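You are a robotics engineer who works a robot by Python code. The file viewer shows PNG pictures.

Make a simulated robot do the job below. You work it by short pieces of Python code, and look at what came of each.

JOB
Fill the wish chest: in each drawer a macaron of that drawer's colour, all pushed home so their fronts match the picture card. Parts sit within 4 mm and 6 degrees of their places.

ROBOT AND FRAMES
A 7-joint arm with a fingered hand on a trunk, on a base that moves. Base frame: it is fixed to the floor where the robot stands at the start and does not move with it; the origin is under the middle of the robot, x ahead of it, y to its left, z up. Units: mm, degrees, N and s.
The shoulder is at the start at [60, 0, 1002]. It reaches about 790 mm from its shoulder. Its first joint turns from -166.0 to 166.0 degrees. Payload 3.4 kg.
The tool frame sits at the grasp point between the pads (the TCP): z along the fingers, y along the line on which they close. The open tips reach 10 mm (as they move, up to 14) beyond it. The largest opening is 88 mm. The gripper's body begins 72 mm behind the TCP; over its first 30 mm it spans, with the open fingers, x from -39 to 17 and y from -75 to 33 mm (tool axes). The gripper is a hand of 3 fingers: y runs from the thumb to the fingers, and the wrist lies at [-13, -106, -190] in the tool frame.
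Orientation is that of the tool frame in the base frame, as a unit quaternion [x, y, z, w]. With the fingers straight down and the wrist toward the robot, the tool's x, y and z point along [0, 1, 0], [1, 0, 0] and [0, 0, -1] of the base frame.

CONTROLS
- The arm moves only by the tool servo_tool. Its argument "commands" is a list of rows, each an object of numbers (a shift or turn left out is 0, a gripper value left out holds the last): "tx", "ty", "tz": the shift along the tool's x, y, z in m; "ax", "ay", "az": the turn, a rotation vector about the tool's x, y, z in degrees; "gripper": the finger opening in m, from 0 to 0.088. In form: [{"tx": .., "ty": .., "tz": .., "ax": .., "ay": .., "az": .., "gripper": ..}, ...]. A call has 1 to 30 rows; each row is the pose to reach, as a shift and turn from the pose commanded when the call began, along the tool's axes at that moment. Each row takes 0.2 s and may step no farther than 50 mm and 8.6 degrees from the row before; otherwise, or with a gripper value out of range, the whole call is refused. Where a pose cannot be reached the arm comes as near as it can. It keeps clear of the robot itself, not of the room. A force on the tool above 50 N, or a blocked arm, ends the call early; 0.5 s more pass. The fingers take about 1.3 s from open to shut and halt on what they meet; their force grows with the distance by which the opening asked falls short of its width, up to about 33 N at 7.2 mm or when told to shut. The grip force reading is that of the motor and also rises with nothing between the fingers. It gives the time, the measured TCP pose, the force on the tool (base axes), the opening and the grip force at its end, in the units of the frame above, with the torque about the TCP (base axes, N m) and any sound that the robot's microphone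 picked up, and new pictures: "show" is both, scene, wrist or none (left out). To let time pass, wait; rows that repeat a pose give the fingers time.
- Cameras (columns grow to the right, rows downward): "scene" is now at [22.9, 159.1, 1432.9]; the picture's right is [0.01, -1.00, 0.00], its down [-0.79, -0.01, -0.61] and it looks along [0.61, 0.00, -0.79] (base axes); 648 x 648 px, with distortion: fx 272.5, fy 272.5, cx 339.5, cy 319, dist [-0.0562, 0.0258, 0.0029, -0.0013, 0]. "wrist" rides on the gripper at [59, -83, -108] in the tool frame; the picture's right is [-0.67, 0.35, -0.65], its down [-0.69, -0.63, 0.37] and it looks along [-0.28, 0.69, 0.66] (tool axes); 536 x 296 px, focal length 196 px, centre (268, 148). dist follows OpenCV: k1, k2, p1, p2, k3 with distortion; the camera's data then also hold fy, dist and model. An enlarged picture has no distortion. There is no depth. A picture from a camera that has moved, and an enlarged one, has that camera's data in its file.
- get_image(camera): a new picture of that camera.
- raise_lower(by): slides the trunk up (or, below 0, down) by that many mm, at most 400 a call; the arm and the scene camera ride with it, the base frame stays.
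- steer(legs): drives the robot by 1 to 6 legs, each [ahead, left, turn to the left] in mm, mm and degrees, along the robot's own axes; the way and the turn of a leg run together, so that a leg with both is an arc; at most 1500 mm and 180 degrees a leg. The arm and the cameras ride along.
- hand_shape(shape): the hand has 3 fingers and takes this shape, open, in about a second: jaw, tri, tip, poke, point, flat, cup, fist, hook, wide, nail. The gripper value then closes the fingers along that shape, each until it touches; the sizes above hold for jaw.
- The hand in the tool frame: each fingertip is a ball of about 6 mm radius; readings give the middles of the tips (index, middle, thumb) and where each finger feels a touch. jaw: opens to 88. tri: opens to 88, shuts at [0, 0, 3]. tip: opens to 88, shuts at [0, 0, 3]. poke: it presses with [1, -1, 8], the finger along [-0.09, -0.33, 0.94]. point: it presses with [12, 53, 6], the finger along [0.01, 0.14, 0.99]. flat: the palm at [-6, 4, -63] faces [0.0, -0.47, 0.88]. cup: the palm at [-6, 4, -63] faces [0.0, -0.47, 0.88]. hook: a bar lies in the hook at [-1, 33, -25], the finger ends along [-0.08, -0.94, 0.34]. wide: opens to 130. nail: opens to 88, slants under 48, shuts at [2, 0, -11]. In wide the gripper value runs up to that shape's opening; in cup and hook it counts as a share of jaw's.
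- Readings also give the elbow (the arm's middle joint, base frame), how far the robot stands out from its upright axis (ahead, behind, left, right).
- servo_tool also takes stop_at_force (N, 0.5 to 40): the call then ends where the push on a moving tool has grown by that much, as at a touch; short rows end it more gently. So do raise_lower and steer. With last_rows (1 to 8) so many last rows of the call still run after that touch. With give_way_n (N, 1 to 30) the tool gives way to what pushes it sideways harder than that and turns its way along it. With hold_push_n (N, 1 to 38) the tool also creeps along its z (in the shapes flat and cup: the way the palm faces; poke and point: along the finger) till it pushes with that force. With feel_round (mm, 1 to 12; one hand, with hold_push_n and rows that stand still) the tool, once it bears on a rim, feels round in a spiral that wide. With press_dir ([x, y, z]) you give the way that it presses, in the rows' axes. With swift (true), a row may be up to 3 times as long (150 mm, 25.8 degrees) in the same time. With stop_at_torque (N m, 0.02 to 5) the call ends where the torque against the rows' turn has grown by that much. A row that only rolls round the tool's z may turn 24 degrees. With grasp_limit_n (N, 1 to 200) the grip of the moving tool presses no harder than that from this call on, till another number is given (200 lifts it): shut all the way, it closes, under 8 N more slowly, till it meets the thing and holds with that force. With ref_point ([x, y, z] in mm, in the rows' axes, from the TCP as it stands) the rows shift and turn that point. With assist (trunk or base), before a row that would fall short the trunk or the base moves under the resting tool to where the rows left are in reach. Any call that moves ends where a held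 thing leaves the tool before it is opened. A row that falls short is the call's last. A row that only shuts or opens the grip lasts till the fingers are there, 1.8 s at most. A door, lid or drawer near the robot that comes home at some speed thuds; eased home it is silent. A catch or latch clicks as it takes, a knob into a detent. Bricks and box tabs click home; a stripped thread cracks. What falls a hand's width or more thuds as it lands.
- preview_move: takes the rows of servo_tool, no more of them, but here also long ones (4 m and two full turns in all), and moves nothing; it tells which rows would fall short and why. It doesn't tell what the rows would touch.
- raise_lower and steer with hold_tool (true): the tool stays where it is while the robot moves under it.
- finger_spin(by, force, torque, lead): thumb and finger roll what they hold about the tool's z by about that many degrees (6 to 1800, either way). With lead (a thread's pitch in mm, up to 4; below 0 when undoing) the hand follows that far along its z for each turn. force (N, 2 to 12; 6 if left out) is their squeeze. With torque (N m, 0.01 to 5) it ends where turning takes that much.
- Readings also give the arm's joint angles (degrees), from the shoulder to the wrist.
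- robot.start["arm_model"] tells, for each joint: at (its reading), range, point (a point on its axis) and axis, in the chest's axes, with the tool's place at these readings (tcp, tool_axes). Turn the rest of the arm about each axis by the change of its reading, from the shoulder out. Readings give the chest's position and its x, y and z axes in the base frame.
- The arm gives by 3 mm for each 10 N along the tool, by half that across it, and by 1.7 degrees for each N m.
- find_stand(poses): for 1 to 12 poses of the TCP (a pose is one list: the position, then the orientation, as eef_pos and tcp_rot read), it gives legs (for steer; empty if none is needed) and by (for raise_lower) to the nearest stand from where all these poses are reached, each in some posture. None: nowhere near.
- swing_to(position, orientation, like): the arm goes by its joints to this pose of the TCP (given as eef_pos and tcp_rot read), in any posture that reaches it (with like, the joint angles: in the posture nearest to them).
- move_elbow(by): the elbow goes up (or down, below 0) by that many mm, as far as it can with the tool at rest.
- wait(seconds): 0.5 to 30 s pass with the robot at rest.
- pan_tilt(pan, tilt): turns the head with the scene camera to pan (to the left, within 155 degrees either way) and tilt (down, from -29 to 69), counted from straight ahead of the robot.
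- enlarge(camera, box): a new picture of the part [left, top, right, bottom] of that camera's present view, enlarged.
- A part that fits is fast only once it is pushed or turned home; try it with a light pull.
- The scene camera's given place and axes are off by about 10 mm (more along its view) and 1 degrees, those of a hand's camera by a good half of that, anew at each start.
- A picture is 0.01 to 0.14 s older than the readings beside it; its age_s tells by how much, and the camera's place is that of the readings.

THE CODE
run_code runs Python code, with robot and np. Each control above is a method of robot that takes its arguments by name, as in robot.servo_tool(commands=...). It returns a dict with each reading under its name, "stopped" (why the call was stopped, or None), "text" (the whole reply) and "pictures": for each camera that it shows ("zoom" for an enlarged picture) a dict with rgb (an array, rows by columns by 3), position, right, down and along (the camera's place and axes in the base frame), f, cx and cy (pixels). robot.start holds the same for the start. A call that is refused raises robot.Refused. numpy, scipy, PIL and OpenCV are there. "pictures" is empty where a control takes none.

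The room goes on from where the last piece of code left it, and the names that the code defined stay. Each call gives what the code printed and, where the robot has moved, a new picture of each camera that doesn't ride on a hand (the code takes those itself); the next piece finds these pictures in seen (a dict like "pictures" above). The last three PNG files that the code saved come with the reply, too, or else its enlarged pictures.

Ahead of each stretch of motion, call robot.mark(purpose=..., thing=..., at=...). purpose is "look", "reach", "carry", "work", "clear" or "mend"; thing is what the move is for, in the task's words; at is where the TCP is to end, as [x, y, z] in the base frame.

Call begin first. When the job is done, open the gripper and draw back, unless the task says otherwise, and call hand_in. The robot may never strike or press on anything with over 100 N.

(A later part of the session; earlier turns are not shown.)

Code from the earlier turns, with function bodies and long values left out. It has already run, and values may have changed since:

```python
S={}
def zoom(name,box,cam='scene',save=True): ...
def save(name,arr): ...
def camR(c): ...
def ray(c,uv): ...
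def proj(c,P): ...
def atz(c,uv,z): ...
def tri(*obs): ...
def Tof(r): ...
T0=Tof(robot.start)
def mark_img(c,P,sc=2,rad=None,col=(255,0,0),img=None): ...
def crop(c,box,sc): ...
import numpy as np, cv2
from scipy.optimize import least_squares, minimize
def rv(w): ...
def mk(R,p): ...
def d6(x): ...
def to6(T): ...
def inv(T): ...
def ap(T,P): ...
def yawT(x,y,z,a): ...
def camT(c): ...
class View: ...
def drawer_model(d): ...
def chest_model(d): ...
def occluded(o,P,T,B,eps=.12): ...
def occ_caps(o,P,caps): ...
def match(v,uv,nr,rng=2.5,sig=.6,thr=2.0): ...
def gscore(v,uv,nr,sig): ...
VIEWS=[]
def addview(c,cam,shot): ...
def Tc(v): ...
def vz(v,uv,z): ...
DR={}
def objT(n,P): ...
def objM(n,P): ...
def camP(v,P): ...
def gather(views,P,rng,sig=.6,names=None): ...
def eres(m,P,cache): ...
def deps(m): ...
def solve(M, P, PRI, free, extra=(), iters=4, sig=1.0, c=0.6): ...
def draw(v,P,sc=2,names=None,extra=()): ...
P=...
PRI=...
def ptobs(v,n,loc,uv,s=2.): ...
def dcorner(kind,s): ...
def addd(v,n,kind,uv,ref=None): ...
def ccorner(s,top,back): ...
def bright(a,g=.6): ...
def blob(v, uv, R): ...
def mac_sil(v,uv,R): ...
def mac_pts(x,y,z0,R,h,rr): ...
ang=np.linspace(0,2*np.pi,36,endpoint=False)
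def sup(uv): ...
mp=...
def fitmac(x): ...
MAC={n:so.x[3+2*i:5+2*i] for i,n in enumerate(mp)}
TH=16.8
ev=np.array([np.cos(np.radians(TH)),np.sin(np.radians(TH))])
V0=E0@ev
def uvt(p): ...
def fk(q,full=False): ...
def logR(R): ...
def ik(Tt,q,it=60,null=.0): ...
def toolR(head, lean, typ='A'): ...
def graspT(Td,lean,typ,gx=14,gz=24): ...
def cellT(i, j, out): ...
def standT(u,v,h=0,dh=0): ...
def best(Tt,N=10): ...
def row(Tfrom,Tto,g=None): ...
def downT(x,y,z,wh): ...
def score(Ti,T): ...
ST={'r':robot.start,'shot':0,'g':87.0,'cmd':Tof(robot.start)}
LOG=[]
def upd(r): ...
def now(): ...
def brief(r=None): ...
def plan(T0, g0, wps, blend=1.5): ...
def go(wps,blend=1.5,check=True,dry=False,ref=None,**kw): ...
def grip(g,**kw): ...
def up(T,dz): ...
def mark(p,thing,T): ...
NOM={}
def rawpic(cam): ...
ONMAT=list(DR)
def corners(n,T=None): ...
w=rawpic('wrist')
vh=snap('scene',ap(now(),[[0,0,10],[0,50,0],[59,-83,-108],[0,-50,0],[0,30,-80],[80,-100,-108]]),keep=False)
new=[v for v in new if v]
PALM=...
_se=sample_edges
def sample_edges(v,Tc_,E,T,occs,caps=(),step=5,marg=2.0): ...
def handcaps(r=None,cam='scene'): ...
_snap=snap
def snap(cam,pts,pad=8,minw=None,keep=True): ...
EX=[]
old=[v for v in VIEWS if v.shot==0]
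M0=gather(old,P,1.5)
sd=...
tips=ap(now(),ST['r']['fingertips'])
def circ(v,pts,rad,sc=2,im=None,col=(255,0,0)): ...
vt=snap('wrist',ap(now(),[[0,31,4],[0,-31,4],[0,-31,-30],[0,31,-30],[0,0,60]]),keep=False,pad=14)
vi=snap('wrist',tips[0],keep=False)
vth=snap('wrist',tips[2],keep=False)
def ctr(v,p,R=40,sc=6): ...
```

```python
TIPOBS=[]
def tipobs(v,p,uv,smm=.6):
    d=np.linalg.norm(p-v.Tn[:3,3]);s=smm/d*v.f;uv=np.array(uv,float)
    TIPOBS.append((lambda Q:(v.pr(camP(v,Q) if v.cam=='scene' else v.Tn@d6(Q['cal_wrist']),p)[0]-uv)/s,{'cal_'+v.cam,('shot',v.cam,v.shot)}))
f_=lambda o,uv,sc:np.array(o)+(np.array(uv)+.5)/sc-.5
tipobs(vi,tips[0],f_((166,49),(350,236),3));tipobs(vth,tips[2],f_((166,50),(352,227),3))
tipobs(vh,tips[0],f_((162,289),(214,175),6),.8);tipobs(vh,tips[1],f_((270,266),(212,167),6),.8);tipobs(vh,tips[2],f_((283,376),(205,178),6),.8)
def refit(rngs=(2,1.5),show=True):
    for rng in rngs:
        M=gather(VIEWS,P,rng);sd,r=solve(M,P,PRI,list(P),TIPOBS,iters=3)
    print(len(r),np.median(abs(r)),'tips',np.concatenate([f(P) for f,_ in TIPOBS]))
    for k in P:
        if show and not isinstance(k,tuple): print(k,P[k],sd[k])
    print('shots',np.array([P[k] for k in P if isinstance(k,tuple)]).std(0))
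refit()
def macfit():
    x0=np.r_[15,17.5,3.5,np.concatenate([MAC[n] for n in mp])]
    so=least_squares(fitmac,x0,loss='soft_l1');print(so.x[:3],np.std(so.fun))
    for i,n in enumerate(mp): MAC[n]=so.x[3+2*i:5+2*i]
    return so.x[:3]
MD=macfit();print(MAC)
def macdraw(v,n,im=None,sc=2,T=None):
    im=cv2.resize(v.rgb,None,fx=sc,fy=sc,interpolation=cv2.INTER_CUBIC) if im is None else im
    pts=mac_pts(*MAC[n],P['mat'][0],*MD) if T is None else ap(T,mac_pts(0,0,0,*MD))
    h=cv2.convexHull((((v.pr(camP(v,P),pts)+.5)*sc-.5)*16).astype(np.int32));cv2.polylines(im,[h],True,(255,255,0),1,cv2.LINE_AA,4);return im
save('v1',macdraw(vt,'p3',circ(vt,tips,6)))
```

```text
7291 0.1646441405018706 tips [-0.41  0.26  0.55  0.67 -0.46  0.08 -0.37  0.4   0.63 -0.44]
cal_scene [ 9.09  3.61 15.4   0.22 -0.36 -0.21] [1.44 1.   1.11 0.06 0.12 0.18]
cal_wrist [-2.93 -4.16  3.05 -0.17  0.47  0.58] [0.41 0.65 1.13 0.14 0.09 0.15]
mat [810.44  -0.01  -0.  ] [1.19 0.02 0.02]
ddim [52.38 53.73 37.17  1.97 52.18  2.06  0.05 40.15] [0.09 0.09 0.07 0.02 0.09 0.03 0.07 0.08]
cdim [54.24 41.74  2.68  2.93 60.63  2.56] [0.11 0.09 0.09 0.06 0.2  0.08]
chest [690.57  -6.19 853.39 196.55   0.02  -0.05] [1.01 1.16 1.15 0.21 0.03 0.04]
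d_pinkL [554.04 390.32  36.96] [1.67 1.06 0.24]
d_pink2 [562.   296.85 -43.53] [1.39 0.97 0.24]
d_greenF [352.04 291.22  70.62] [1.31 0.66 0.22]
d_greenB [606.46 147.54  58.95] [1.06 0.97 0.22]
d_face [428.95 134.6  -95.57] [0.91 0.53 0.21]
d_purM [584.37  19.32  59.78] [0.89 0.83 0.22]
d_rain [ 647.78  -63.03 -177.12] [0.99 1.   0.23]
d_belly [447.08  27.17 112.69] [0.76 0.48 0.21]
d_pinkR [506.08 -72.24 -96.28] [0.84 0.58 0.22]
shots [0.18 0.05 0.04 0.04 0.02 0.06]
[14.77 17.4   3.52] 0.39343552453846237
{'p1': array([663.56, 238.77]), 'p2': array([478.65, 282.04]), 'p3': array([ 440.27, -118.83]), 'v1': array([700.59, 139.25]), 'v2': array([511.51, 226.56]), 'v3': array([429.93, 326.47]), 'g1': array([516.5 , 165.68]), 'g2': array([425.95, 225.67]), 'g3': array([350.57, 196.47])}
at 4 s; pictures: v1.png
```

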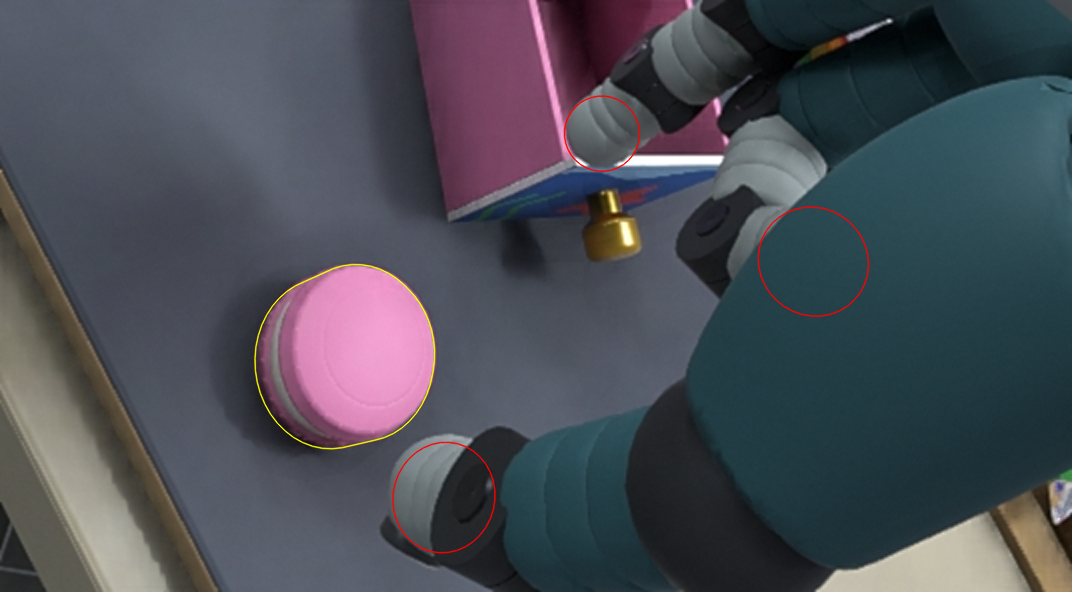

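```python
ZM=P['mat'][0]
Tg=downT(*MAC['p3'],ZM+14.5,221.3)
mark('reach','pink macaron',Tg)
go([(up(Tg,20),44,25),(Tg,42,14)])
print(ST['r']['fingertips'])
v=snap('wrist',ap(now(),[[0,25,4],[0,-25,4],[15,0,15],[-15,0,0]]),keep=False,pad=14)
save('v1',macdraw(v,'p3',circ(v,ap(now(),ST['r']['fingertips']),6)))
```

```text
5 rows; err [ 2.13 -0.67  0.76 -0.04 -0.36  0.13]  vs tracked [-1.04 -0.28 -0.65 -0.15 -0.06  0.03]
t 4.9 pos [442.4, -119.5, 825.7] F [0.3, -0.6, 0.8] w 41.4 gf 0.0 q [31.0, 24.2, -1.9, 114.4, 56.2, 45.5, -116.5] stop None
    fingertips: [[0.4, 26.3, 4.0], [-6.5, -2.7, -39.0], [0.6, -27.2, 2.3]]
    joints allow a turn about the tool's z of: [50.0, -150.0]
[[0.4, 26.3, 4.0], [-6.5, -2.7, -39.0], [0.6, -27.2, 2.3]]
at 5 s; pictures: scene, v1.png
```

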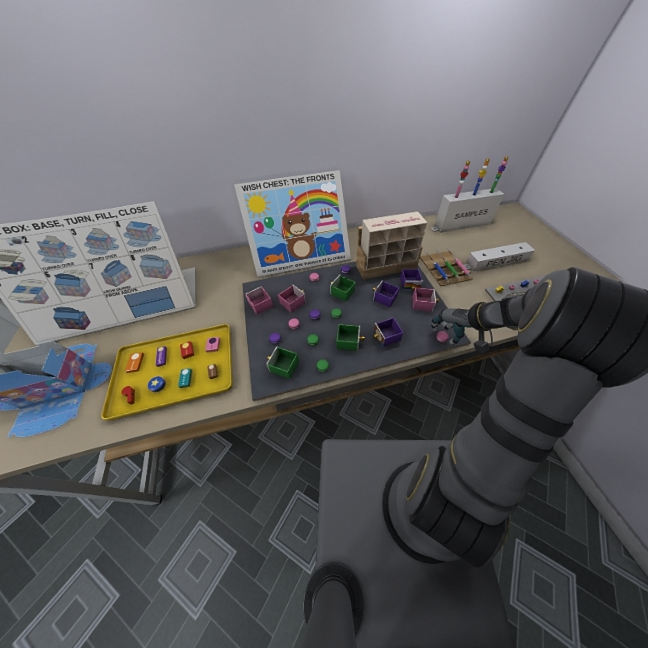

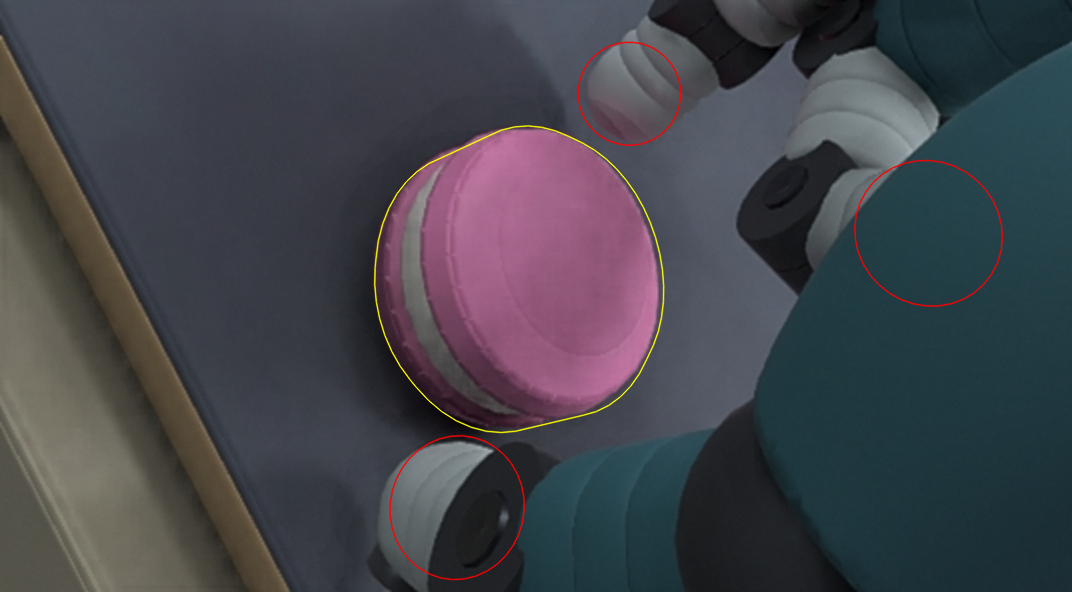

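```python
vs=snap('scene',np.vstack([corners('pinkR'),corners('rain'),corners('purM'),ap(now(),[[0,-30,0]])]),keep=False)
save('v1',draw(vs,P))
w=rawpic('wrist');save('v2',cv2.resize(w['rgb'],None,fx=2,fy=2,interpolation=cv2.INTER_CUBIC))
print(ST['r']['text'])
```

```text
t: 4.9
eef_pos: [442.4, -119.5, 825.7]
tcp_rot: [0.411, 0.911, 0.001, 0.003]
ft_force: [0.3, -0.6, 0.8]
wrist_torque: [-0.03, -0.01, 0.01]
gripper_width: 41.4
finger_force: 0.0
shape: tip
fingertips: [[0.4, 26.3, 4.0], [-6.5, -2.7, -39.0], [0.6, -27.2, 2.3]]
joint angles: [31.0, 24.2, -1.9, 114.4, 56.2, 45.5, -116.5]
elbow: [177.0, -72.4, 1225.3]
joints allow a turn about the tool's z of: [50.0, -150.0]
trunk travel left (down, up): [-475.0, 115.0]
robot x, y, heading: [0.0, -2.9, -0.2]
stands out: [480.0, 245.0, 237.0, 250.0]
chest position: [0.4, 0.6, 1002.2]
chest axes: [[1.0, 0.0, 0.0003], [0.0, 1.0, -0.0002], [-0.0003, 0.0002, 1.0]]
head pan, tilt: [0.4, 52.3]
at 5 s; pictures: v1.png, v2.png
```

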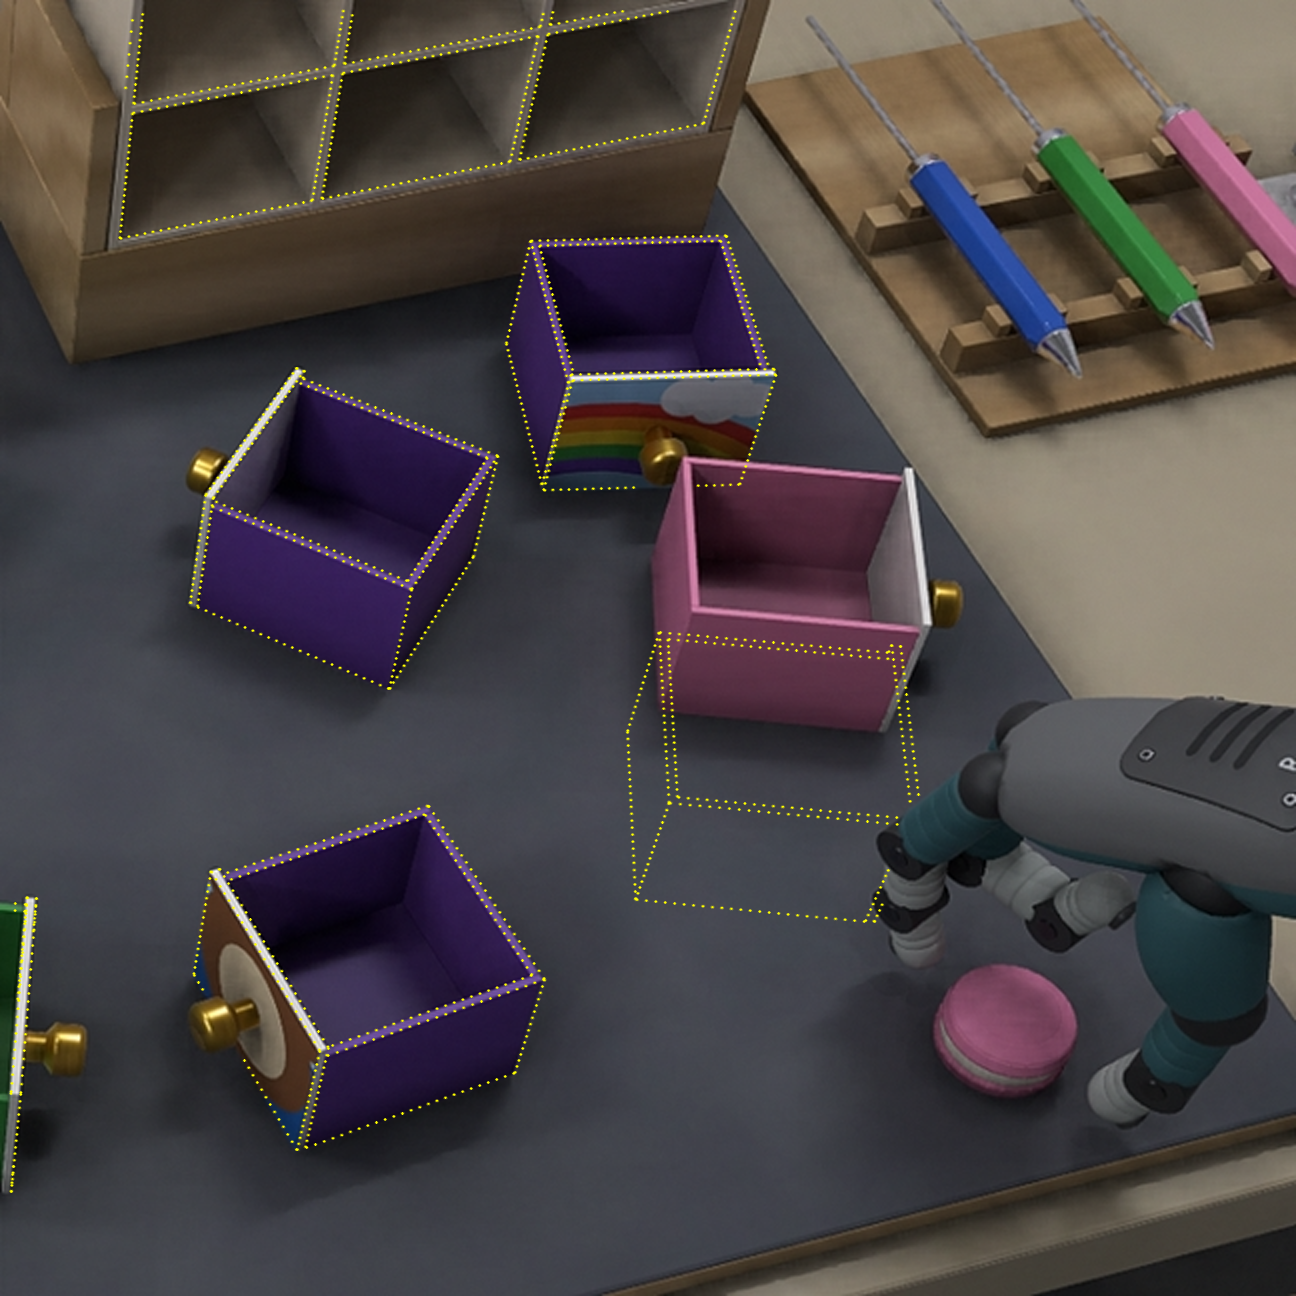

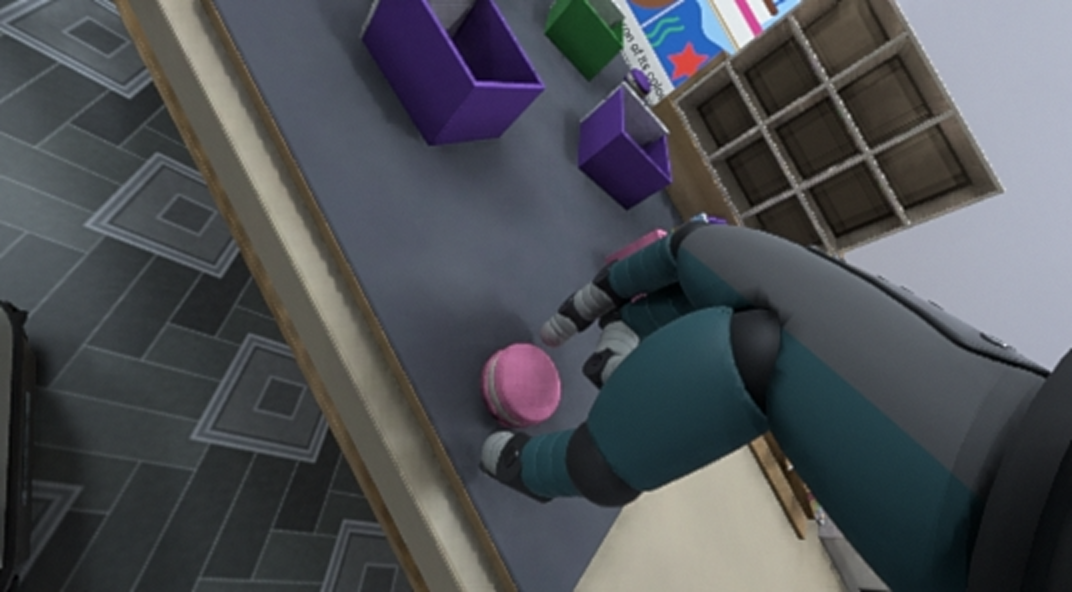

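```python
vw=snap('wrist',ap(now(),[[0,30,4],[0,-30,4],[0,-30,-70],[10,35,-80]]),keep=False,pad=6)
vs2=snap('scene',ap(now(),[[0,30,4],[0,-30,4],[0,-30,-70],[10,35,-80]]),keep=False,pad=6)
save('v1',cv2.resize(vw.rgb,None,fx=2.5,fy=2.5,interpolation=cv2.INTER_CUBIC))
save('v2',cv2.resize(vs2.rgb[130:520,130:520],None,fx=3,fy=3,interpolation=cv2.INTER_CUBIC))
```

```text
at 5 s; pictures: v1.png, v2.png
```

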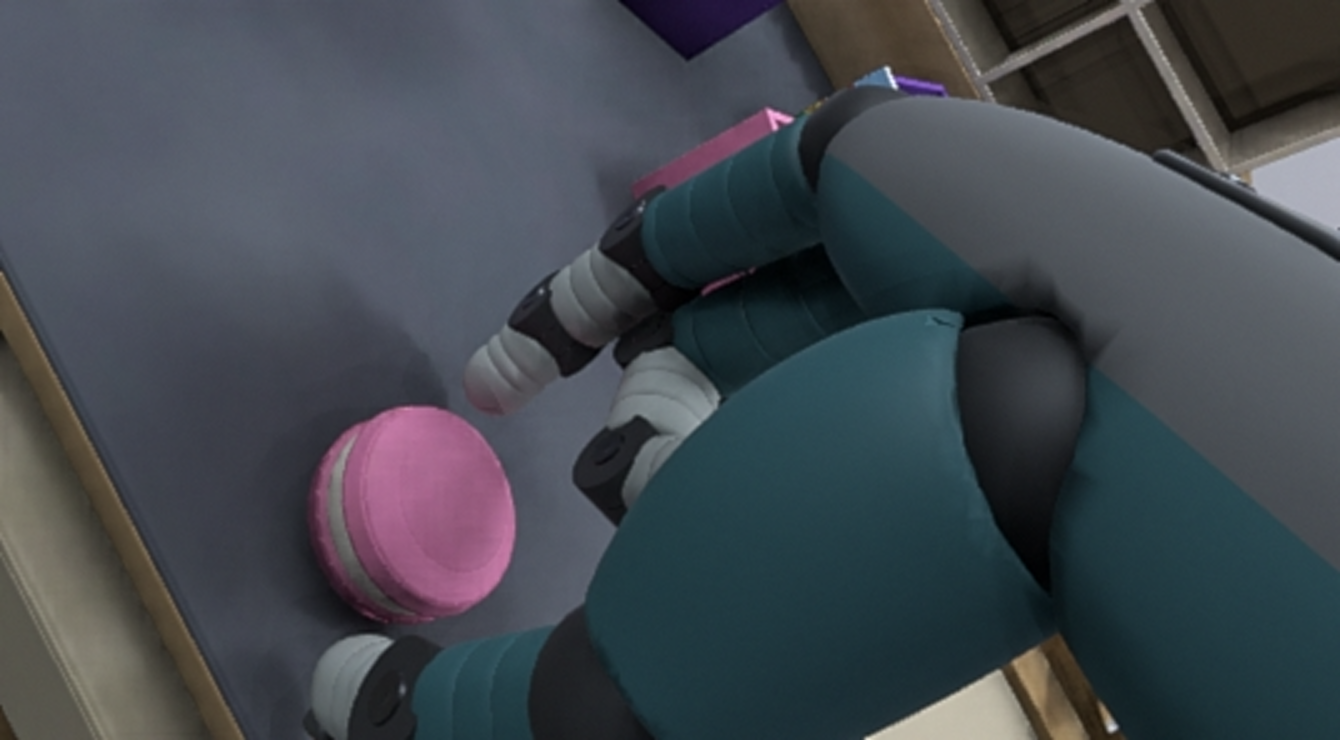

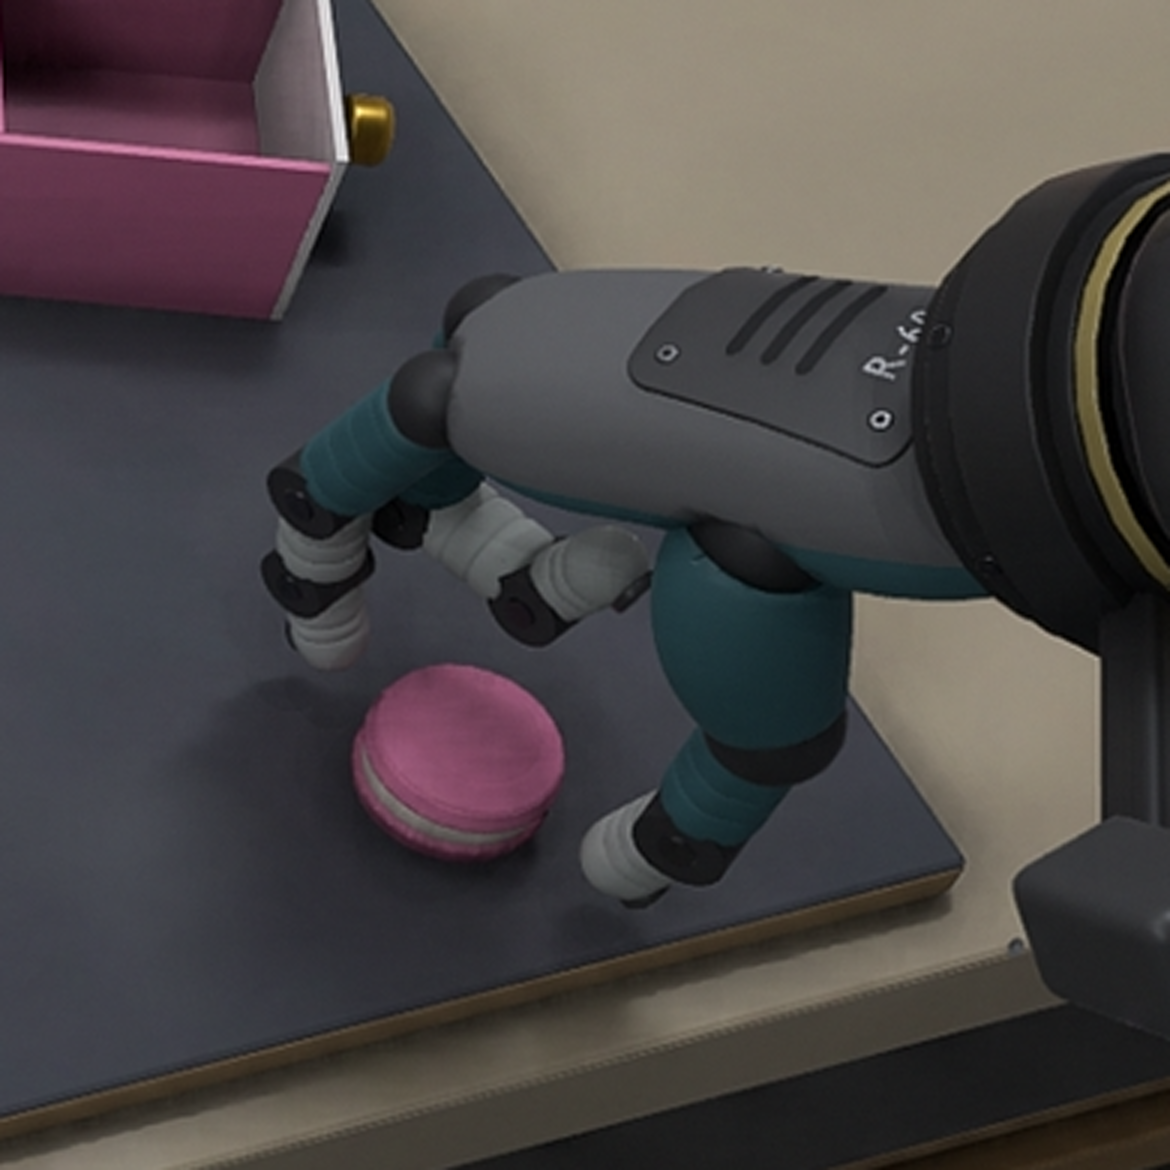

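```python
def tri2(*obs):
    A=np.zeros((3,3));b=np.zeros(3);rs=[]
    for v,uv in obs:
        o,d=v.ray(camP(v,P),uv);M=np.eye(3)-np.outer(d,d);A+=M;b+=M@o;rs.append((o,M))
    X=np.linalg.solve(A,b);return X,np.array([np.linalg.norm(M@(X-o)) for o,M in rs])
Ti=inv(now())
for n,a,b in [('itip',(495,382),(330,637)),('iDIP',(530,303),(285,588)),('iPIP',(625,228),(298,503)),('iMCP',(860,140),(432,398)),('mDIP',(604,455),(517,608)),('mPIP',(640,335),(397,520)),('tIP',(385,703),(678,853)),('tMCP',(615,690),(777,728)),('ttip',(358,688),(622,858))]:
    X,e=tri2((vw,f_((0,0),a,2.5)),(vs2,f_((130,130),b,3)));print(n,ap(Ti,X),e)
print('cam in tool',ap(Ti,camP(vw,P)[:3,3]), 'scene cam in tool',ap(Ti,camP(vs2,P)[:3,3]))
# the shifted drawer gets a new name; the old pose stays for the old pictures
def rename(old,new,x):
    P['d_'+new]=np.array(x,float);ONMAT[ONMAT.index(old)]=new
def vzP(v,uv,z):
    o,d=v.ray(camP(v,P),uv);return o+d*(z-o[2])/d[2]
for v in VIEWS:
    if not hasattr(v,'objs'): v.objs=['chest']+list(DR)
a=np.array([vzP(vs,np.array(p)/2,ZM+40) for p in [(909,468),(926,624)]]);b=np.array([vzP(vs,np.array(p)/2,ZM+37) for p in [(685,459),(694,609)]])
f=a.mean(0)-b.mean(0);c=(a.mean(0)+b.mean(0))/2
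rename('pinkR','star',[c[0],c[1],np.degrees(np.arctan2(f[1],f[0]))]);print(P['d_star'])
vs.objs=['chest']+ONMAT;VIEWS.append(vs)
def keepshot(v):
    k=('shot',v.cam,v.shot)
    if k not in P: P[k]=np.zeros(6);PRI[k]=(np.zeros(6),[.3,.3,.3,.08,.08,.08])
keepshot(vs)
for n in ['belly','purM','chest']: snap('wrist',corners(n),pad=3)
refit((3,2,1.5))
save('v1',draw(vs,P,1))
```

```text
itip [ 0.27 25.84  3.45] [0.06 0.06]
iDIP [ 6.23 33.39 -7.01] [0.07 0.07]
iPIP [  8.56  36.21 -27.74] [0.24 0.24]
iMCP [ 10.36  24.2  -66.47] [0.15 0.15]
mDIP [ -3.35   3.87 -23.77] [0.33 0.33]
mPIP [ -2.35  25.29 -24.85] [0.35 0.35]
tIP [  7.01 -35.69 -13.84] [0.11 0.11]
tMCP [  5.43 -37.51 -45.81] [0.93 0.93]
ttip [  0.83 -28.15   3.02] [0.27 0.27]
cam in tool [  63.55  -79.48 -105.13] scene cam in tool [ 471.87 -128.29 -595.57]
[564.49 -87.85 -96.56]
9327 0.1589862531768449 tips [-0.38  0.3   0.54  0.65 -0.43  0.06 -0.38  0.43  0.58 -0.48]
cal_scene [ 8.68  3.44 14.9   0.2  -0.35 -0.23] [1.36 0.9  1.02 0.05 0.11 0.16]
cal_wrist [-2.86 -4.1   2.99 -0.15  0.43  0.57] [0.39 0.61 1.03 0.13 0.08 0.13]
mat [810.04  -0.01  -0.01] [1.03 0.02 0.02]
ddim [52.41 53.79 37.21  1.97 52.23  2.06  0.04 40.18] [0.07 0.07 0.06 0.02 0.08 0.02 0.07 0.07]
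cdim [53.7  41.78  3.24  3.11 60.04  2.9 ] [0.09 0.07 0.06 0.04 0.19 0.07]
chest [690.79  -5.68 852.89 196.58   0.     0.02] [0.87 1.04 1.   0.2  0.03 0.04]
d_pinkL [554.07 390.88  36.96] [1.52 0.9  0.23]
d_pink2 [562.05 297.32 -43.52] [1.26 0.83 0.23]
d_greenF [351.94 291.71  70.62] [1.2  0.57 0.21]
d_greenB [606.54 147.86  58.96] [0.93 0.85 0.21]
d_face [428.92 134.91 -95.56] [0.81 0.44 0.2 ]
d_purM [584.45  19.52  59.79] [0.77 0.73 0.2 ]
d_rain [ 647.94  -62.92 -177.09] [0.86 0.9  0.21]
d_belly [447.1   27.35 112.74] [0.67 0.41 0.2 ]
d_pinkR [506.15 -72.16 -96.27] [0.74 0.5  0.21]
d_star [565.08 -87.17 -96.51] [0.81 0.65 0.25]
shots [0.21 0.06 0.11 0.03 0.02 0.04]
at 5 s; pictures: v1.png
```

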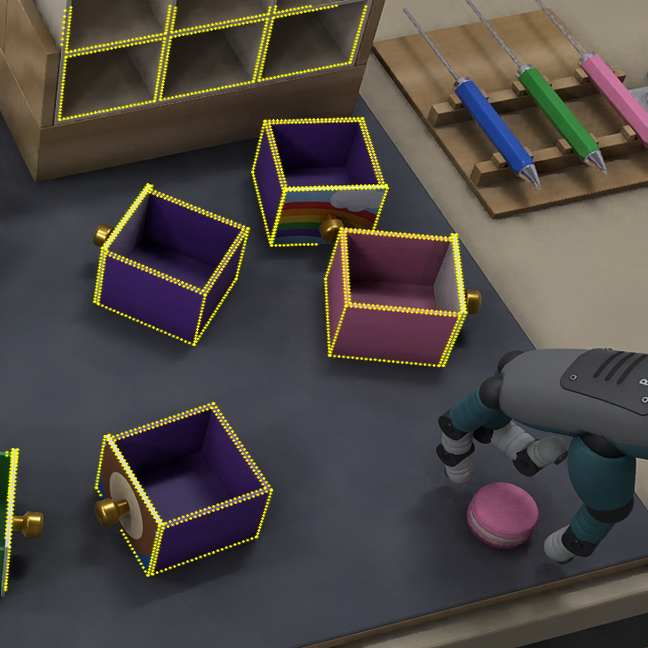

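```python
def grip(g,shift=None,**kw):
    rw={'gripper':g/1000} if shift is None else row(np.eye(4),d6(shift),g)
    r=upd(robot.servo_tool(commands=[rw] if shift is None else [row(np.eye(4),d6(shift)),rw],**kw));ST['g']=g
    if shift is not None: ST['cmd']=ST['cmd']@d6(shift)
    brief();return r
_go=go
def go(wps,**kw):
    kw.setdefault('ref',ST['cmd']);return _go(wps,**kw)
grip(0,[1.5,0,1.3,0,0,0],grasp_limit_n=5)
print(to6(inv(ST['cmd'])@now()))
```

```text
t 6.6 pos [440.7, -118.3, 824.6] F [0.0, -0.2, 1.1] w 25.6 gf 5.0 q [31.1, 24.1, -1.8, 114.8, 56.5, 45.2, -116.9] stop None
    fingertips: [[0.4, 19.2, 2.1], [-7.3, -3.1, -44.0], [-0.3, -19.9, 1.9]]
    touch: [[0.3, 15.2, 4.0], -, [-0.2, -14.0, 4.6]]
    joints allow a turn about the tool's z of: [50.0, -150.0]
[-0.51 -0.76 -0.86 -0.15 -0.06  0.03]
at 7 s; pictures: scene
```

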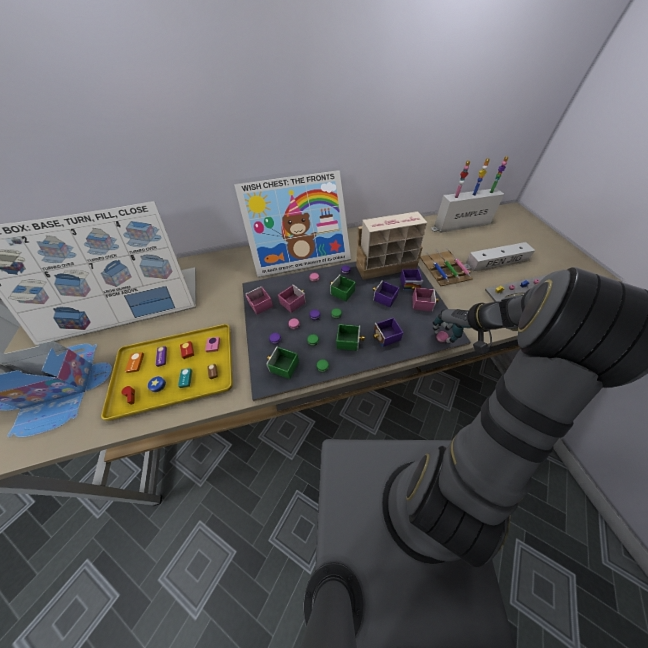

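```python
vw=snap('wrist',ap(now(),[[0,30,14],[0,-40,4],[0,-30,-50],[10,35,-50]]),keep=False,pad=6)
vs2=snap('scene',ap(now(),[[0,30,4],[0,-30,4],[0,-30,-70],[10,35,-80]]),keep=False,pad=6)
save('v1',cv2.resize(vw.rgb,None,fx=2.5,fy=2.5,interpolation=cv2.INTER_CUBIC))
save('v2',cv2.resize(vs2.rgb[130:520,130:520],None,fx=3,fy=3,interpolation=cv2.INTER_CUBIC))
```

```text
at 7 s; pictures: v1.png, v2.png
```

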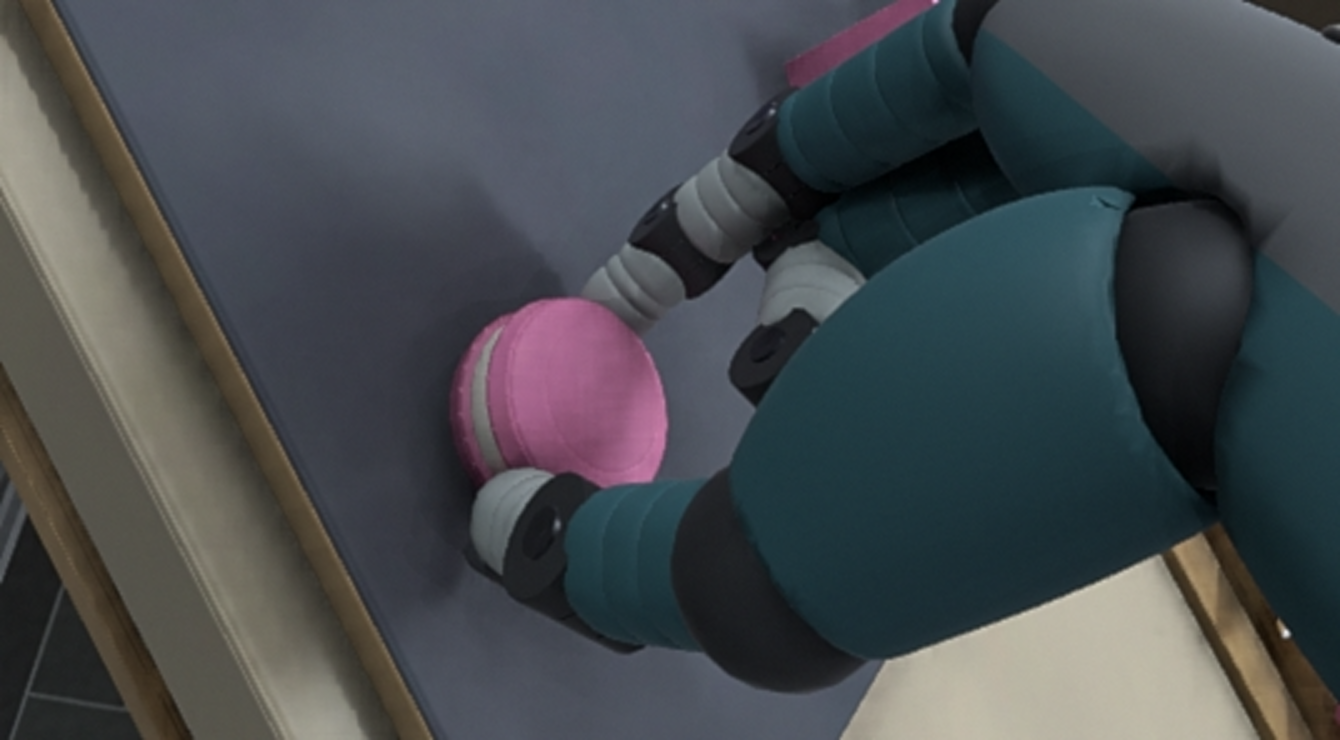

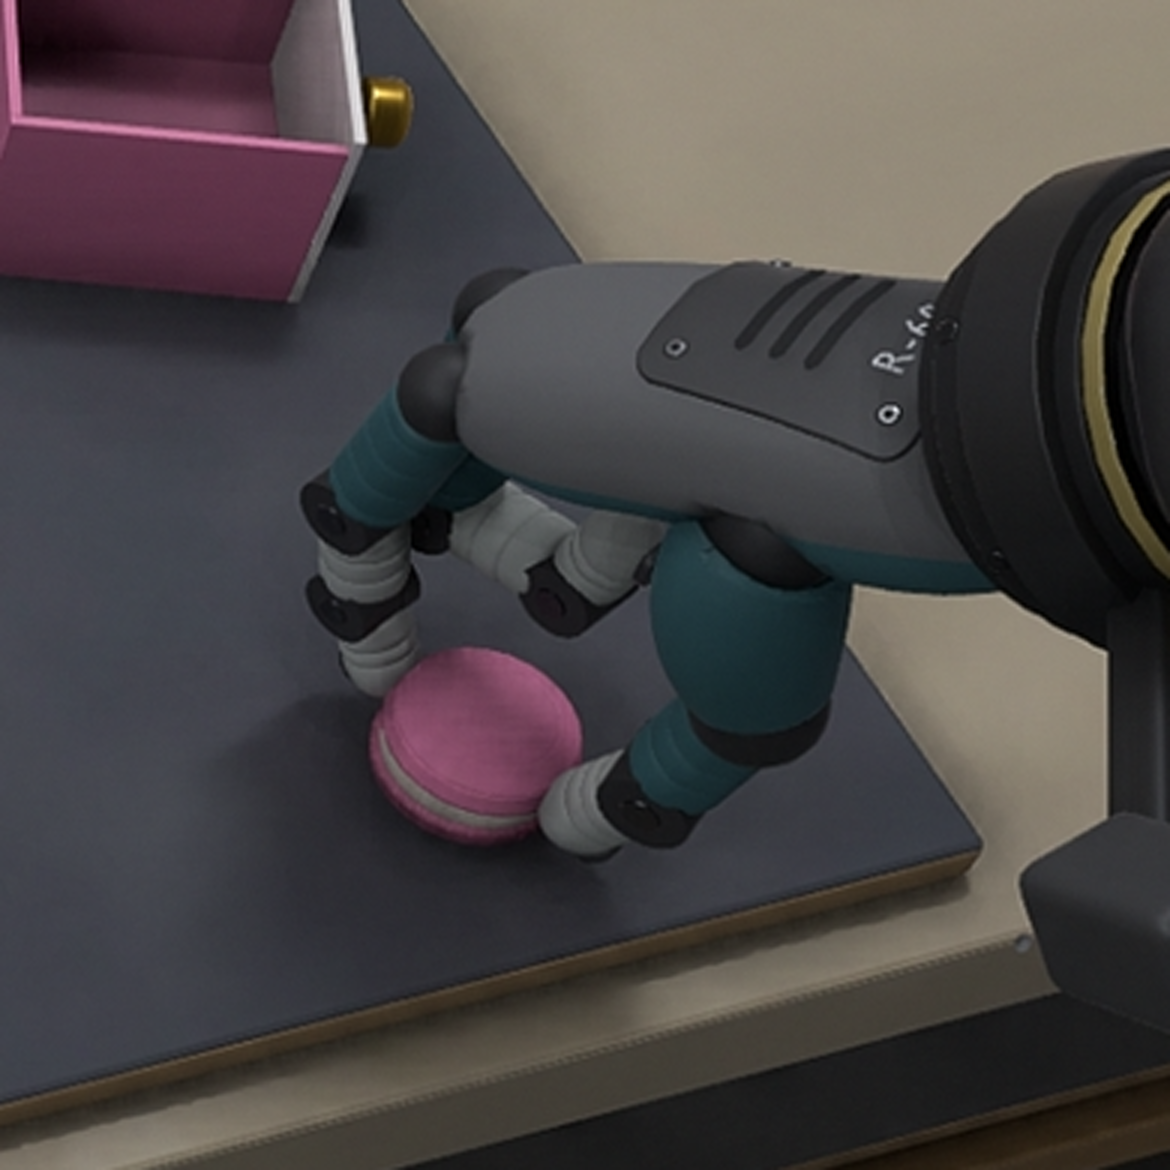

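```python
Ti=inv(now())
for n,a,b in [('iDIP',(655,217),(330,605)),('iPIP',(755,128),(328,517)),('mDIP',(765,345),(547,601)),('tIP',(541,528),(638,812)),('tMCP',(770,570),(762,715))]:
    X,e=tri2((vw,f_((0,0),a,2.5)),(vs2,f_((130,130),b,3)));print(n,ap(Ti,X),e)
# open jaw at the start
vh0=View(S['h0'],'scene',0);vh1=View(S['h1'],'wrist',0);Ti0=inv(T0)
for n,a,b in [('itip',(478,147),(255,427)),('iDIP',(487,127),(287,384)),('iPIP',(535,108),(385,305)),('tIP',(376,445),(663,730)),('ttip',(342,500),(632,835)),('tMCP',(530,395),(825,535))]:
    X,e=tri2((vh1,f_((0,0),a,2)),(vh0,f_((0,0),b,1.5)));print('jaw',n,ap(Ti0,X),e)
# camera housing corners seen in vh (hover), as rays at the camera's height
Th=vh.T
for uv in [(926,773),(999,727),(1103,745),(1139,835),(1063,883),(948,850),(1037,803),(1178,760),(926,820)]:
    o,d=vh.ray(camP(vh,P),np.array(uv)/2);c=ap(Th,[66,-92,-117]);X=o+d*((c-o)@d);print(uv,ap(inv(Th),X))
```

```text
iDIP [ 5.89 27.26 -7.09] [0.26 0.26]
iPIP [  8.62  32.32 -26.94] [0.33 0.33]
mDIP [ -1.32   0.95 -29.49] [0.26 0.26]
tIP [  8.82 -27.52 -15.92] [0.13 0.13]
tMCP [  5.53 -34.33 -45.66] [0.15 0.15]
jaw itip [ 5.4  49.19  3.01] [0.05 0.05]
jaw iDIP [ 12.71  42.15 -10.69] [0.26 0.26]
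jaw iPIP [ 13.02  36.51 -30.03] [0.13 0.13]
jaw tIP [  9.59 -46.92 -16.79] [0.02 0.02]
jaw ttip [  1.58 -51.36   0.88] [0.75 0.75]
jaw tMCP [  6.04 -38.74 -45.25] [0.1 0.1]
(926, 773) [  64.65  -80.28 -119.66]
(999, 727) [  55.63  -84.05 -128.38]
(1103, 745) [  50.52  -97.4  -132.65]
(1139, 835) [  56.1  -110.   -126.17]
(1063, 883) [  65.14 -106.41 -117.07]
(948, 850) [  69.96  -90.41 -113.4 ]
(1037, 803) [  59.63  -95.74 -123.03]
(1178, 760) [  47.43 -107.   -135.76]
(926, 820) [  68.82  -84.95 -115.04]
at 7 s; pictures: none, as the robot has not moved
```

```python
def hand_spheres(g,shape):
    I=lambda ys:np.interp(g,[25.6,41.4,60,88],ys)
    xi=0.4 if shape=='tip' else 5.3
    it=np.array([xi,g/2+5.9,I([2.5,4,3.8,2.2])]);iD=np.array([xi+.5,I([27.3,33.4,38.3,42.2]),I([-7,-7,-8,-10.7])]);iP=np.array([xi+2,I([32.3,36.2,38,36.5]),I([-27,-27.7,-28.5,-30])]);iM=np.array([9,24,-66.5])
    tt=np.array([0,-g/2-6.6,I([2,2.5,2.8,.8])]);tI=np.array([1,I([-27.8,-35.7,-41.5,-47]),I([-15.5,-14,-14.5,-17])]);tM=np.array([3,I([-34.3,-37.5,-38.7,-38.7]),-45.5])
    C=[(it,iD,6,7,'f'),(iD,iP,7,7.8,'f'),(iP,iM,7.8,9.5,'f'),(tt,tI,6.6,8,'f'),(tI,tM,8,11,'f'),(tM,np.array([4,-30,-68.]),11,17,'h')]
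    if shape=='tip': C+=[(np.array([-7,-3,-42.]),np.array([-9,3,-25.]),6,7.5,'f'),(np.array([-9,3,-25.]),np.array([-10,25,-25.]),7.5,8,'f'),(np.array([-10,25,-25.]),np.array([-14,24,-66.]),8,9.5,'f')]
    else:
        mt=it+[-14.7,0,1];mD=iD+[-15.8,0,0];mP=iP+[-18.5,0,0];C+=[(mt,mD,6,7,'f'),(mD,mP,7,7.8,'f'),(mP,np.array([-14.5,24,-66.]),7.8,9.5,'f')]
    C+=[(np.array([2,14,-76.]),np.array([-2,-40,-108.]),17,21,'h'),(np.array([-12,14,-76.]),np.array([-19,-40,-108.]),15,21,'h'),
        (np.array([-13,-58,-126.]),np.array([-13,-106,-190.]),44,52,'h'),(np.array([66,-92,-117.]),np.array([60,-98,-124.]),25,25,'c'),(np.array([60,-95,-125.]),np.array([20,-75,-135.]),14,14,'c')]
    X=[];R=[];K=[]
    for a,b,ra,rb,k in C:
        for s in np.linspace(0,1,max(2,int(np.linalg.norm(b-a)/ra*3))): X.append(a+(b-a)*s);R.append(ra+(rb-ra)*s);K.append(k)
    return np.array(X),np.array(R),np.array(K)
def boxd(X,T,B):
    x=ap(inv(T),X)[:,None];d=np.maximum(B[None,:,0]-x,x-B[None,:,1])
    return (np.linalg.norm(np.maximum(d,0),axis=-1)+np.minimum(d.max(-1),0)).min(1)
TT=yawT(*(ev*V0),0,TH)   # table frame: x = v, y = u
MACON=list(MAC);INCHEST={}
def obstacles(skip=()):
    O={}
    Bd=drawer_model(P['ddim'])[1]
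    for n in ONMAT: O[n]=(objT(n,P),Bd)
    for n,(T) in INCHEST.items(): O['in_'+n]=(T,Bd[4:])
    for n in MACON: O[n]=(yawT(*MAC[n],ZM,0),np.array([[(-15,-9,0),(15,9,17)],[(-9,-15,0),(9,15,17)],[(-12.5,-12.5,0),(12.5,12.5,17)]],float))
    O['chest']=(objT('chest',P),np.r_[chest_model(P['cdim'])[1],np.array([[(-74,-97,-45),(1.5,97,-3)],[(-74,86,-45),(1.5,97,44)],[(-74,-97,-45),(1.5,-86,44)],[(-74,-97,-45),(-60,97,100)]],float)])
    O['card']=(TT,np.array([[(418,-115,800),(520,240,1120)]],float))
    O['table']=(TT,np.array([[(0,-1200,700),(600,1200,ZM)]],float))
    O['pens']=(TT,np.array([[(150,-430,700),(330,-300,ZM+28)],[(150,-700,700),(260,-420,ZM+60)],[(330,-700,700),(450,-380,ZM+230)]],float))
    return {k:v for k,v in O.items() if k not in skip}
def held_pts(kind):
    if kind=='mac': return mac_pts(0,0,0,15,17,3)[::6]
    E=drawer_model(P['ddim'])[0];return np.r_[np.concatenate([E[:,0]+(E[:,1]-E[:,0])*s for s in np.linspace(0,1,8)]),[[44,0,13],[44,6,19],[44,-6,19]]]
def clear(T,g,shape,O,held=None):
    X,R,K=hand_spheres(g,shape);X=ap(T,X)
    if held is not None: H=ap(T@held[1],held_pts(held[0]));X=np.r_[X,H];R=np.r_[R,np.zeros(len(H))];K=np.r_[K,['o']*len(H)]
    out={}
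    for n,(To,B) in O.items():
        d=boxd(X,To,B)-R;i=d.argmin();out[n]=(d[i],K[i])
    return out
def pathclear(T0,g0,pl,shape,skip=(),held=None,lim=12,gfix=None):
    O=obstacles(skip);w={};Tp,gp=T0,g0
    for k,(T,g) in enumerate(pl):
        x=to6(inv(Tp)@T)
        for s in (.34,.67,1):
            for n,(d,kk) in clear(Tp@d6(x*s),gfix or gp+(g-gp)*s,shape,O,held).items():
                if n not in w or d<w[n][0]: w[n]=(round(float(d),1),str(kk),k)
        Tp,gp=T,g
    return {n:v for n,v in w.items() if v[0]<lim}
Td=objT('star',P);O={'d':(Td,drawer_model(P['ddim'])[1])}
for a in (42.4,-42.4,137.6,222.4):
    s=''
    for z in (42,40,38,36,34,32):
        b=max((clear(Td@downT(dx,dy,z,a),32,'tip',O)['d'][0],dx,dy) for dx in (-1,0,1) for dy in (-1,0,1));s+=' %d: %.1f(%d,%d)'%(z,*b)
    print(a,s)
print('old pose at the descent:',[round(clear(downT(442,-119.5,z,221.3),g,'tip',{'d':(objT('pinkR',P),drawer_model(P['ddim'])[1])})['d'][0],1) for z,g in [(860,48),(850,45),(840,44),(830,43)]])
```

```text
42.4  42: 2.4(0,0) 40: 1.4(0,0) 38: 0.2(0,1) 36: -0.8(0,1) 34: -1.8(0,1) 32: -2.9(1,1)
-42.4  42: 1.9(0,1) 40: 1.0(1,0) 38: 0.2(1,0) 36: -0.9(1,1) 34: -2.0(1,1) 32: -3.2(1,1)
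137.6  42: 1.7(0,1) 40: 0.5(0,1) 38: -0.4(-1,0) 36: -1.2(-1,0) 34: -2.0(-1,0) 32: -2.7(-1,0)
222.4  42: 2.0(0,0) 40: 1.1(0,0) 38: 0.2(0,-1) 36: -0.8(0,-1) 34: -1.6(0,-1) 32: -2.5(0,-1)
old pose at the descent: [np.float64(8.2), np.float64(4.9), np.float64(3.0), np.float64(2.5)]
at 7 s; pictures: none, as the robot has not moved
```

```python
Tmac=mk(rv([180,0,0]),[0,0,14.6])   # macaron in the tool frame
Bd=drawer_model(P['ddim'])[1];O={'d':(np.eye(4),Bd)}
def relT(x,a,tilt): return downT(x[0],x[1],x[2],a+x[3])@d6([0,0,0,tilt,0,0])
for a in (42.4,137.6):
  for tilt in (-35,-25,-15,0,15,25,35):
    con=lambda x:clear(relT(x,a,tilt),32,'tip',O,('mac',Tmac))['d'][0]-1.8
    so=minimize(lambda x:x[2]+40*max(0,-con(x)),[0,0,42,0],method='Nelder-Mead',options=dict(initial_simplex=np.array([[0,0,44,0],[3,0,44,0],[0,3,44,0],[0,0,38,0],[0,0,44,5.]]),maxfev=600))
    H=ap(relT(so.x,a,tilt)@Tmac,held_pts('mac'));print(a,tilt,so.x,round(con(so.x),2),'low',H[:,2].min().round(1),'centre',H[:,2].mean().round(1))
```

```text
42.4 -35 [ -4.99 -12.76  50.97  21.87] 0.0 low 31.9 centre 46.0
42.4 -25 [-7.01 -6.3  47.29 -3.97] 0.02 low 29.1 centre 41.8
42.4 -15 [-2.6  -4.49 41.76  5.94] 0.0 low 25.0 centre 35.9
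42.4 0 [ 0.06  0.07 40.66  0.13] 0.0 low 26.1 centre 34.6
42.4 15 [ 5.41  1.56 44.02 -5.11] 0.0 low 27.3 centre 38.1
42.4 25 [ 7.13  4.58 45.39 -3.97] 0.0 low 27.2 centre 39.9
42.4 35 [ 9.4   3.69 48.7  -7.39] 0.0 low 29.6 centre 43.7
137.6 -35 [  8.9  -13.83  51.77  15.79] 0.0 low 32.7 centre 46.8
137.6 -25 [ 4.13 -5.38 45.58 -1.79] 0.0 low 27.4 centre 40.1
137.6 -15 [ 3.2  -4.72 41.03 -2.36] 0.0 low 24.3 centre 35.1
137.6 0 [ 0.02 -0.27 41.01 -2.54] 0.0 low 26.4 centre 34.9
137.6 15 [-6.15  2.19 42.7   2.57] 0.0 low 25.9 centre 36.8
137.6 25 [-8.82  7.27 48.73 12.88] 0.0 low 30.5 centre 43.2
137.6 35 [-9.57 14.93 50.1   3.62] 0.0 low 31.1 centre 45.1
at 7 s; pictures: none, as the robot has not moved
```

```python
def safe_go(wps,shape,skip=(),held=None,minc=1.0,gfix=None,blend=1.5,**kw):
    pl=plan(ST['cmd'],ST['g'],wps,blend);c=pathclear(ST['cmd'],ST['g'],pl,shape,skip,held,gfix=gfix);print('clear',c)
    if any(v[0]<minc for v in c.values()): raise RuntimeError('too close')
    return go(wps,blend=blend,**kw)
def quality(v,n,Q=None):
    Q=Q or P;M=gather([v],Q,1.5,names=[n])
    T=camP(v,Q);objs=v.objs;occ=[(objT(k,Q),objM(k,Q)[1]) for k in objs]
    ei=sample_edges(v,T,objM(n,Q)[0],objT(n,Q),occ,v.caps,step=7)[0]
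    if not M or len(ei)<8: return (0,len(ei))
    r=eres(M[0],Q,{});return (round(float((abs(r)<.7).sum()/len(ei)),2),len(ei))
def check(names,cam='scene',keep=False):
    out={};vs=[]
    for n in names:
        v=snap(cam,corners(n),keep=keep,pad=5)
        if v is None: continue
        Q=dict(P);k='chest' if n=='chest' else 'd_'+n
        for rng in (5,3,2):
            M=gather([v],Q,rng,names=[n])
            if M: solve(M,Q,{k:(P[k],[3,3,3] if n!='chest' else [3,3,.1,1,.01,.01])},[k],iters=2,c=rng/3)
        print(n,cam,'shift',(Q[k]-P[k])[:4],'fit',quality(v,n,Q));vs.append(v)
    return vs
def relpose(n,wh):
    x=P['d_'+n];a=min([x[2]+k for k in (42.4,-42.4,137.6,222.4)],key=lambda a:abs((a-wh+180)%360-180));return downT(x[0],x[1],ZM+41.5,a)
ZM=P['mat'][0]
Tr=relpose('star',221);MACON.remove('p3')
mark('carry','pink macaron',Tr)
c=ST['cmd']
safe_go([(up(c,10),None,8),(up(c,58),None,30),(up(Tr,28),None,40),(Tr,None,14)],'tip',held=('mac',Tmac),gfix=26,skip=['table'])
vs=check(['star']);vw=check(['star'],'wrist')
save('v1',np.vstack([draw(vs[0],P,1)[100:550,50:586],draw(vw[0],P,1)]))
```

```text
clear {'star': (3.4, 'f', 9)}
10 rows; err [ 0.22 -1.43  1.16  0.    0.   -0.02]  vs tracked [-1.22 -0.78 -1.16 -0.    0.    0.02]
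t 9.0 pos [565.3, -88.6, 852.7] F [0.3, -0.1, 0.1] w 24.4 gf 4.6 q [20.8, 38.3, -0.4, 85.3, 46.5, 47.6, -91.9] stop None
    fingertips: [[0.4, 19.2, 2.1], [-6.6, -3.2, -46.7], [0.3, -17.7, 2.2]]
    touch: [[0.4, 15.2, 4.2], -, [-0.3, -14.8, 4.4]]
    joints allow a turn about the tool's z of: [170.0, -60.0]
star scene shift [-0.04  0.33  0.05] fit (0.91, 129)
star wrist shift [ 0.97 -0.48 -0.03] fit (0.85, 166)
at 9 s; pictures: scene, v1.png
```

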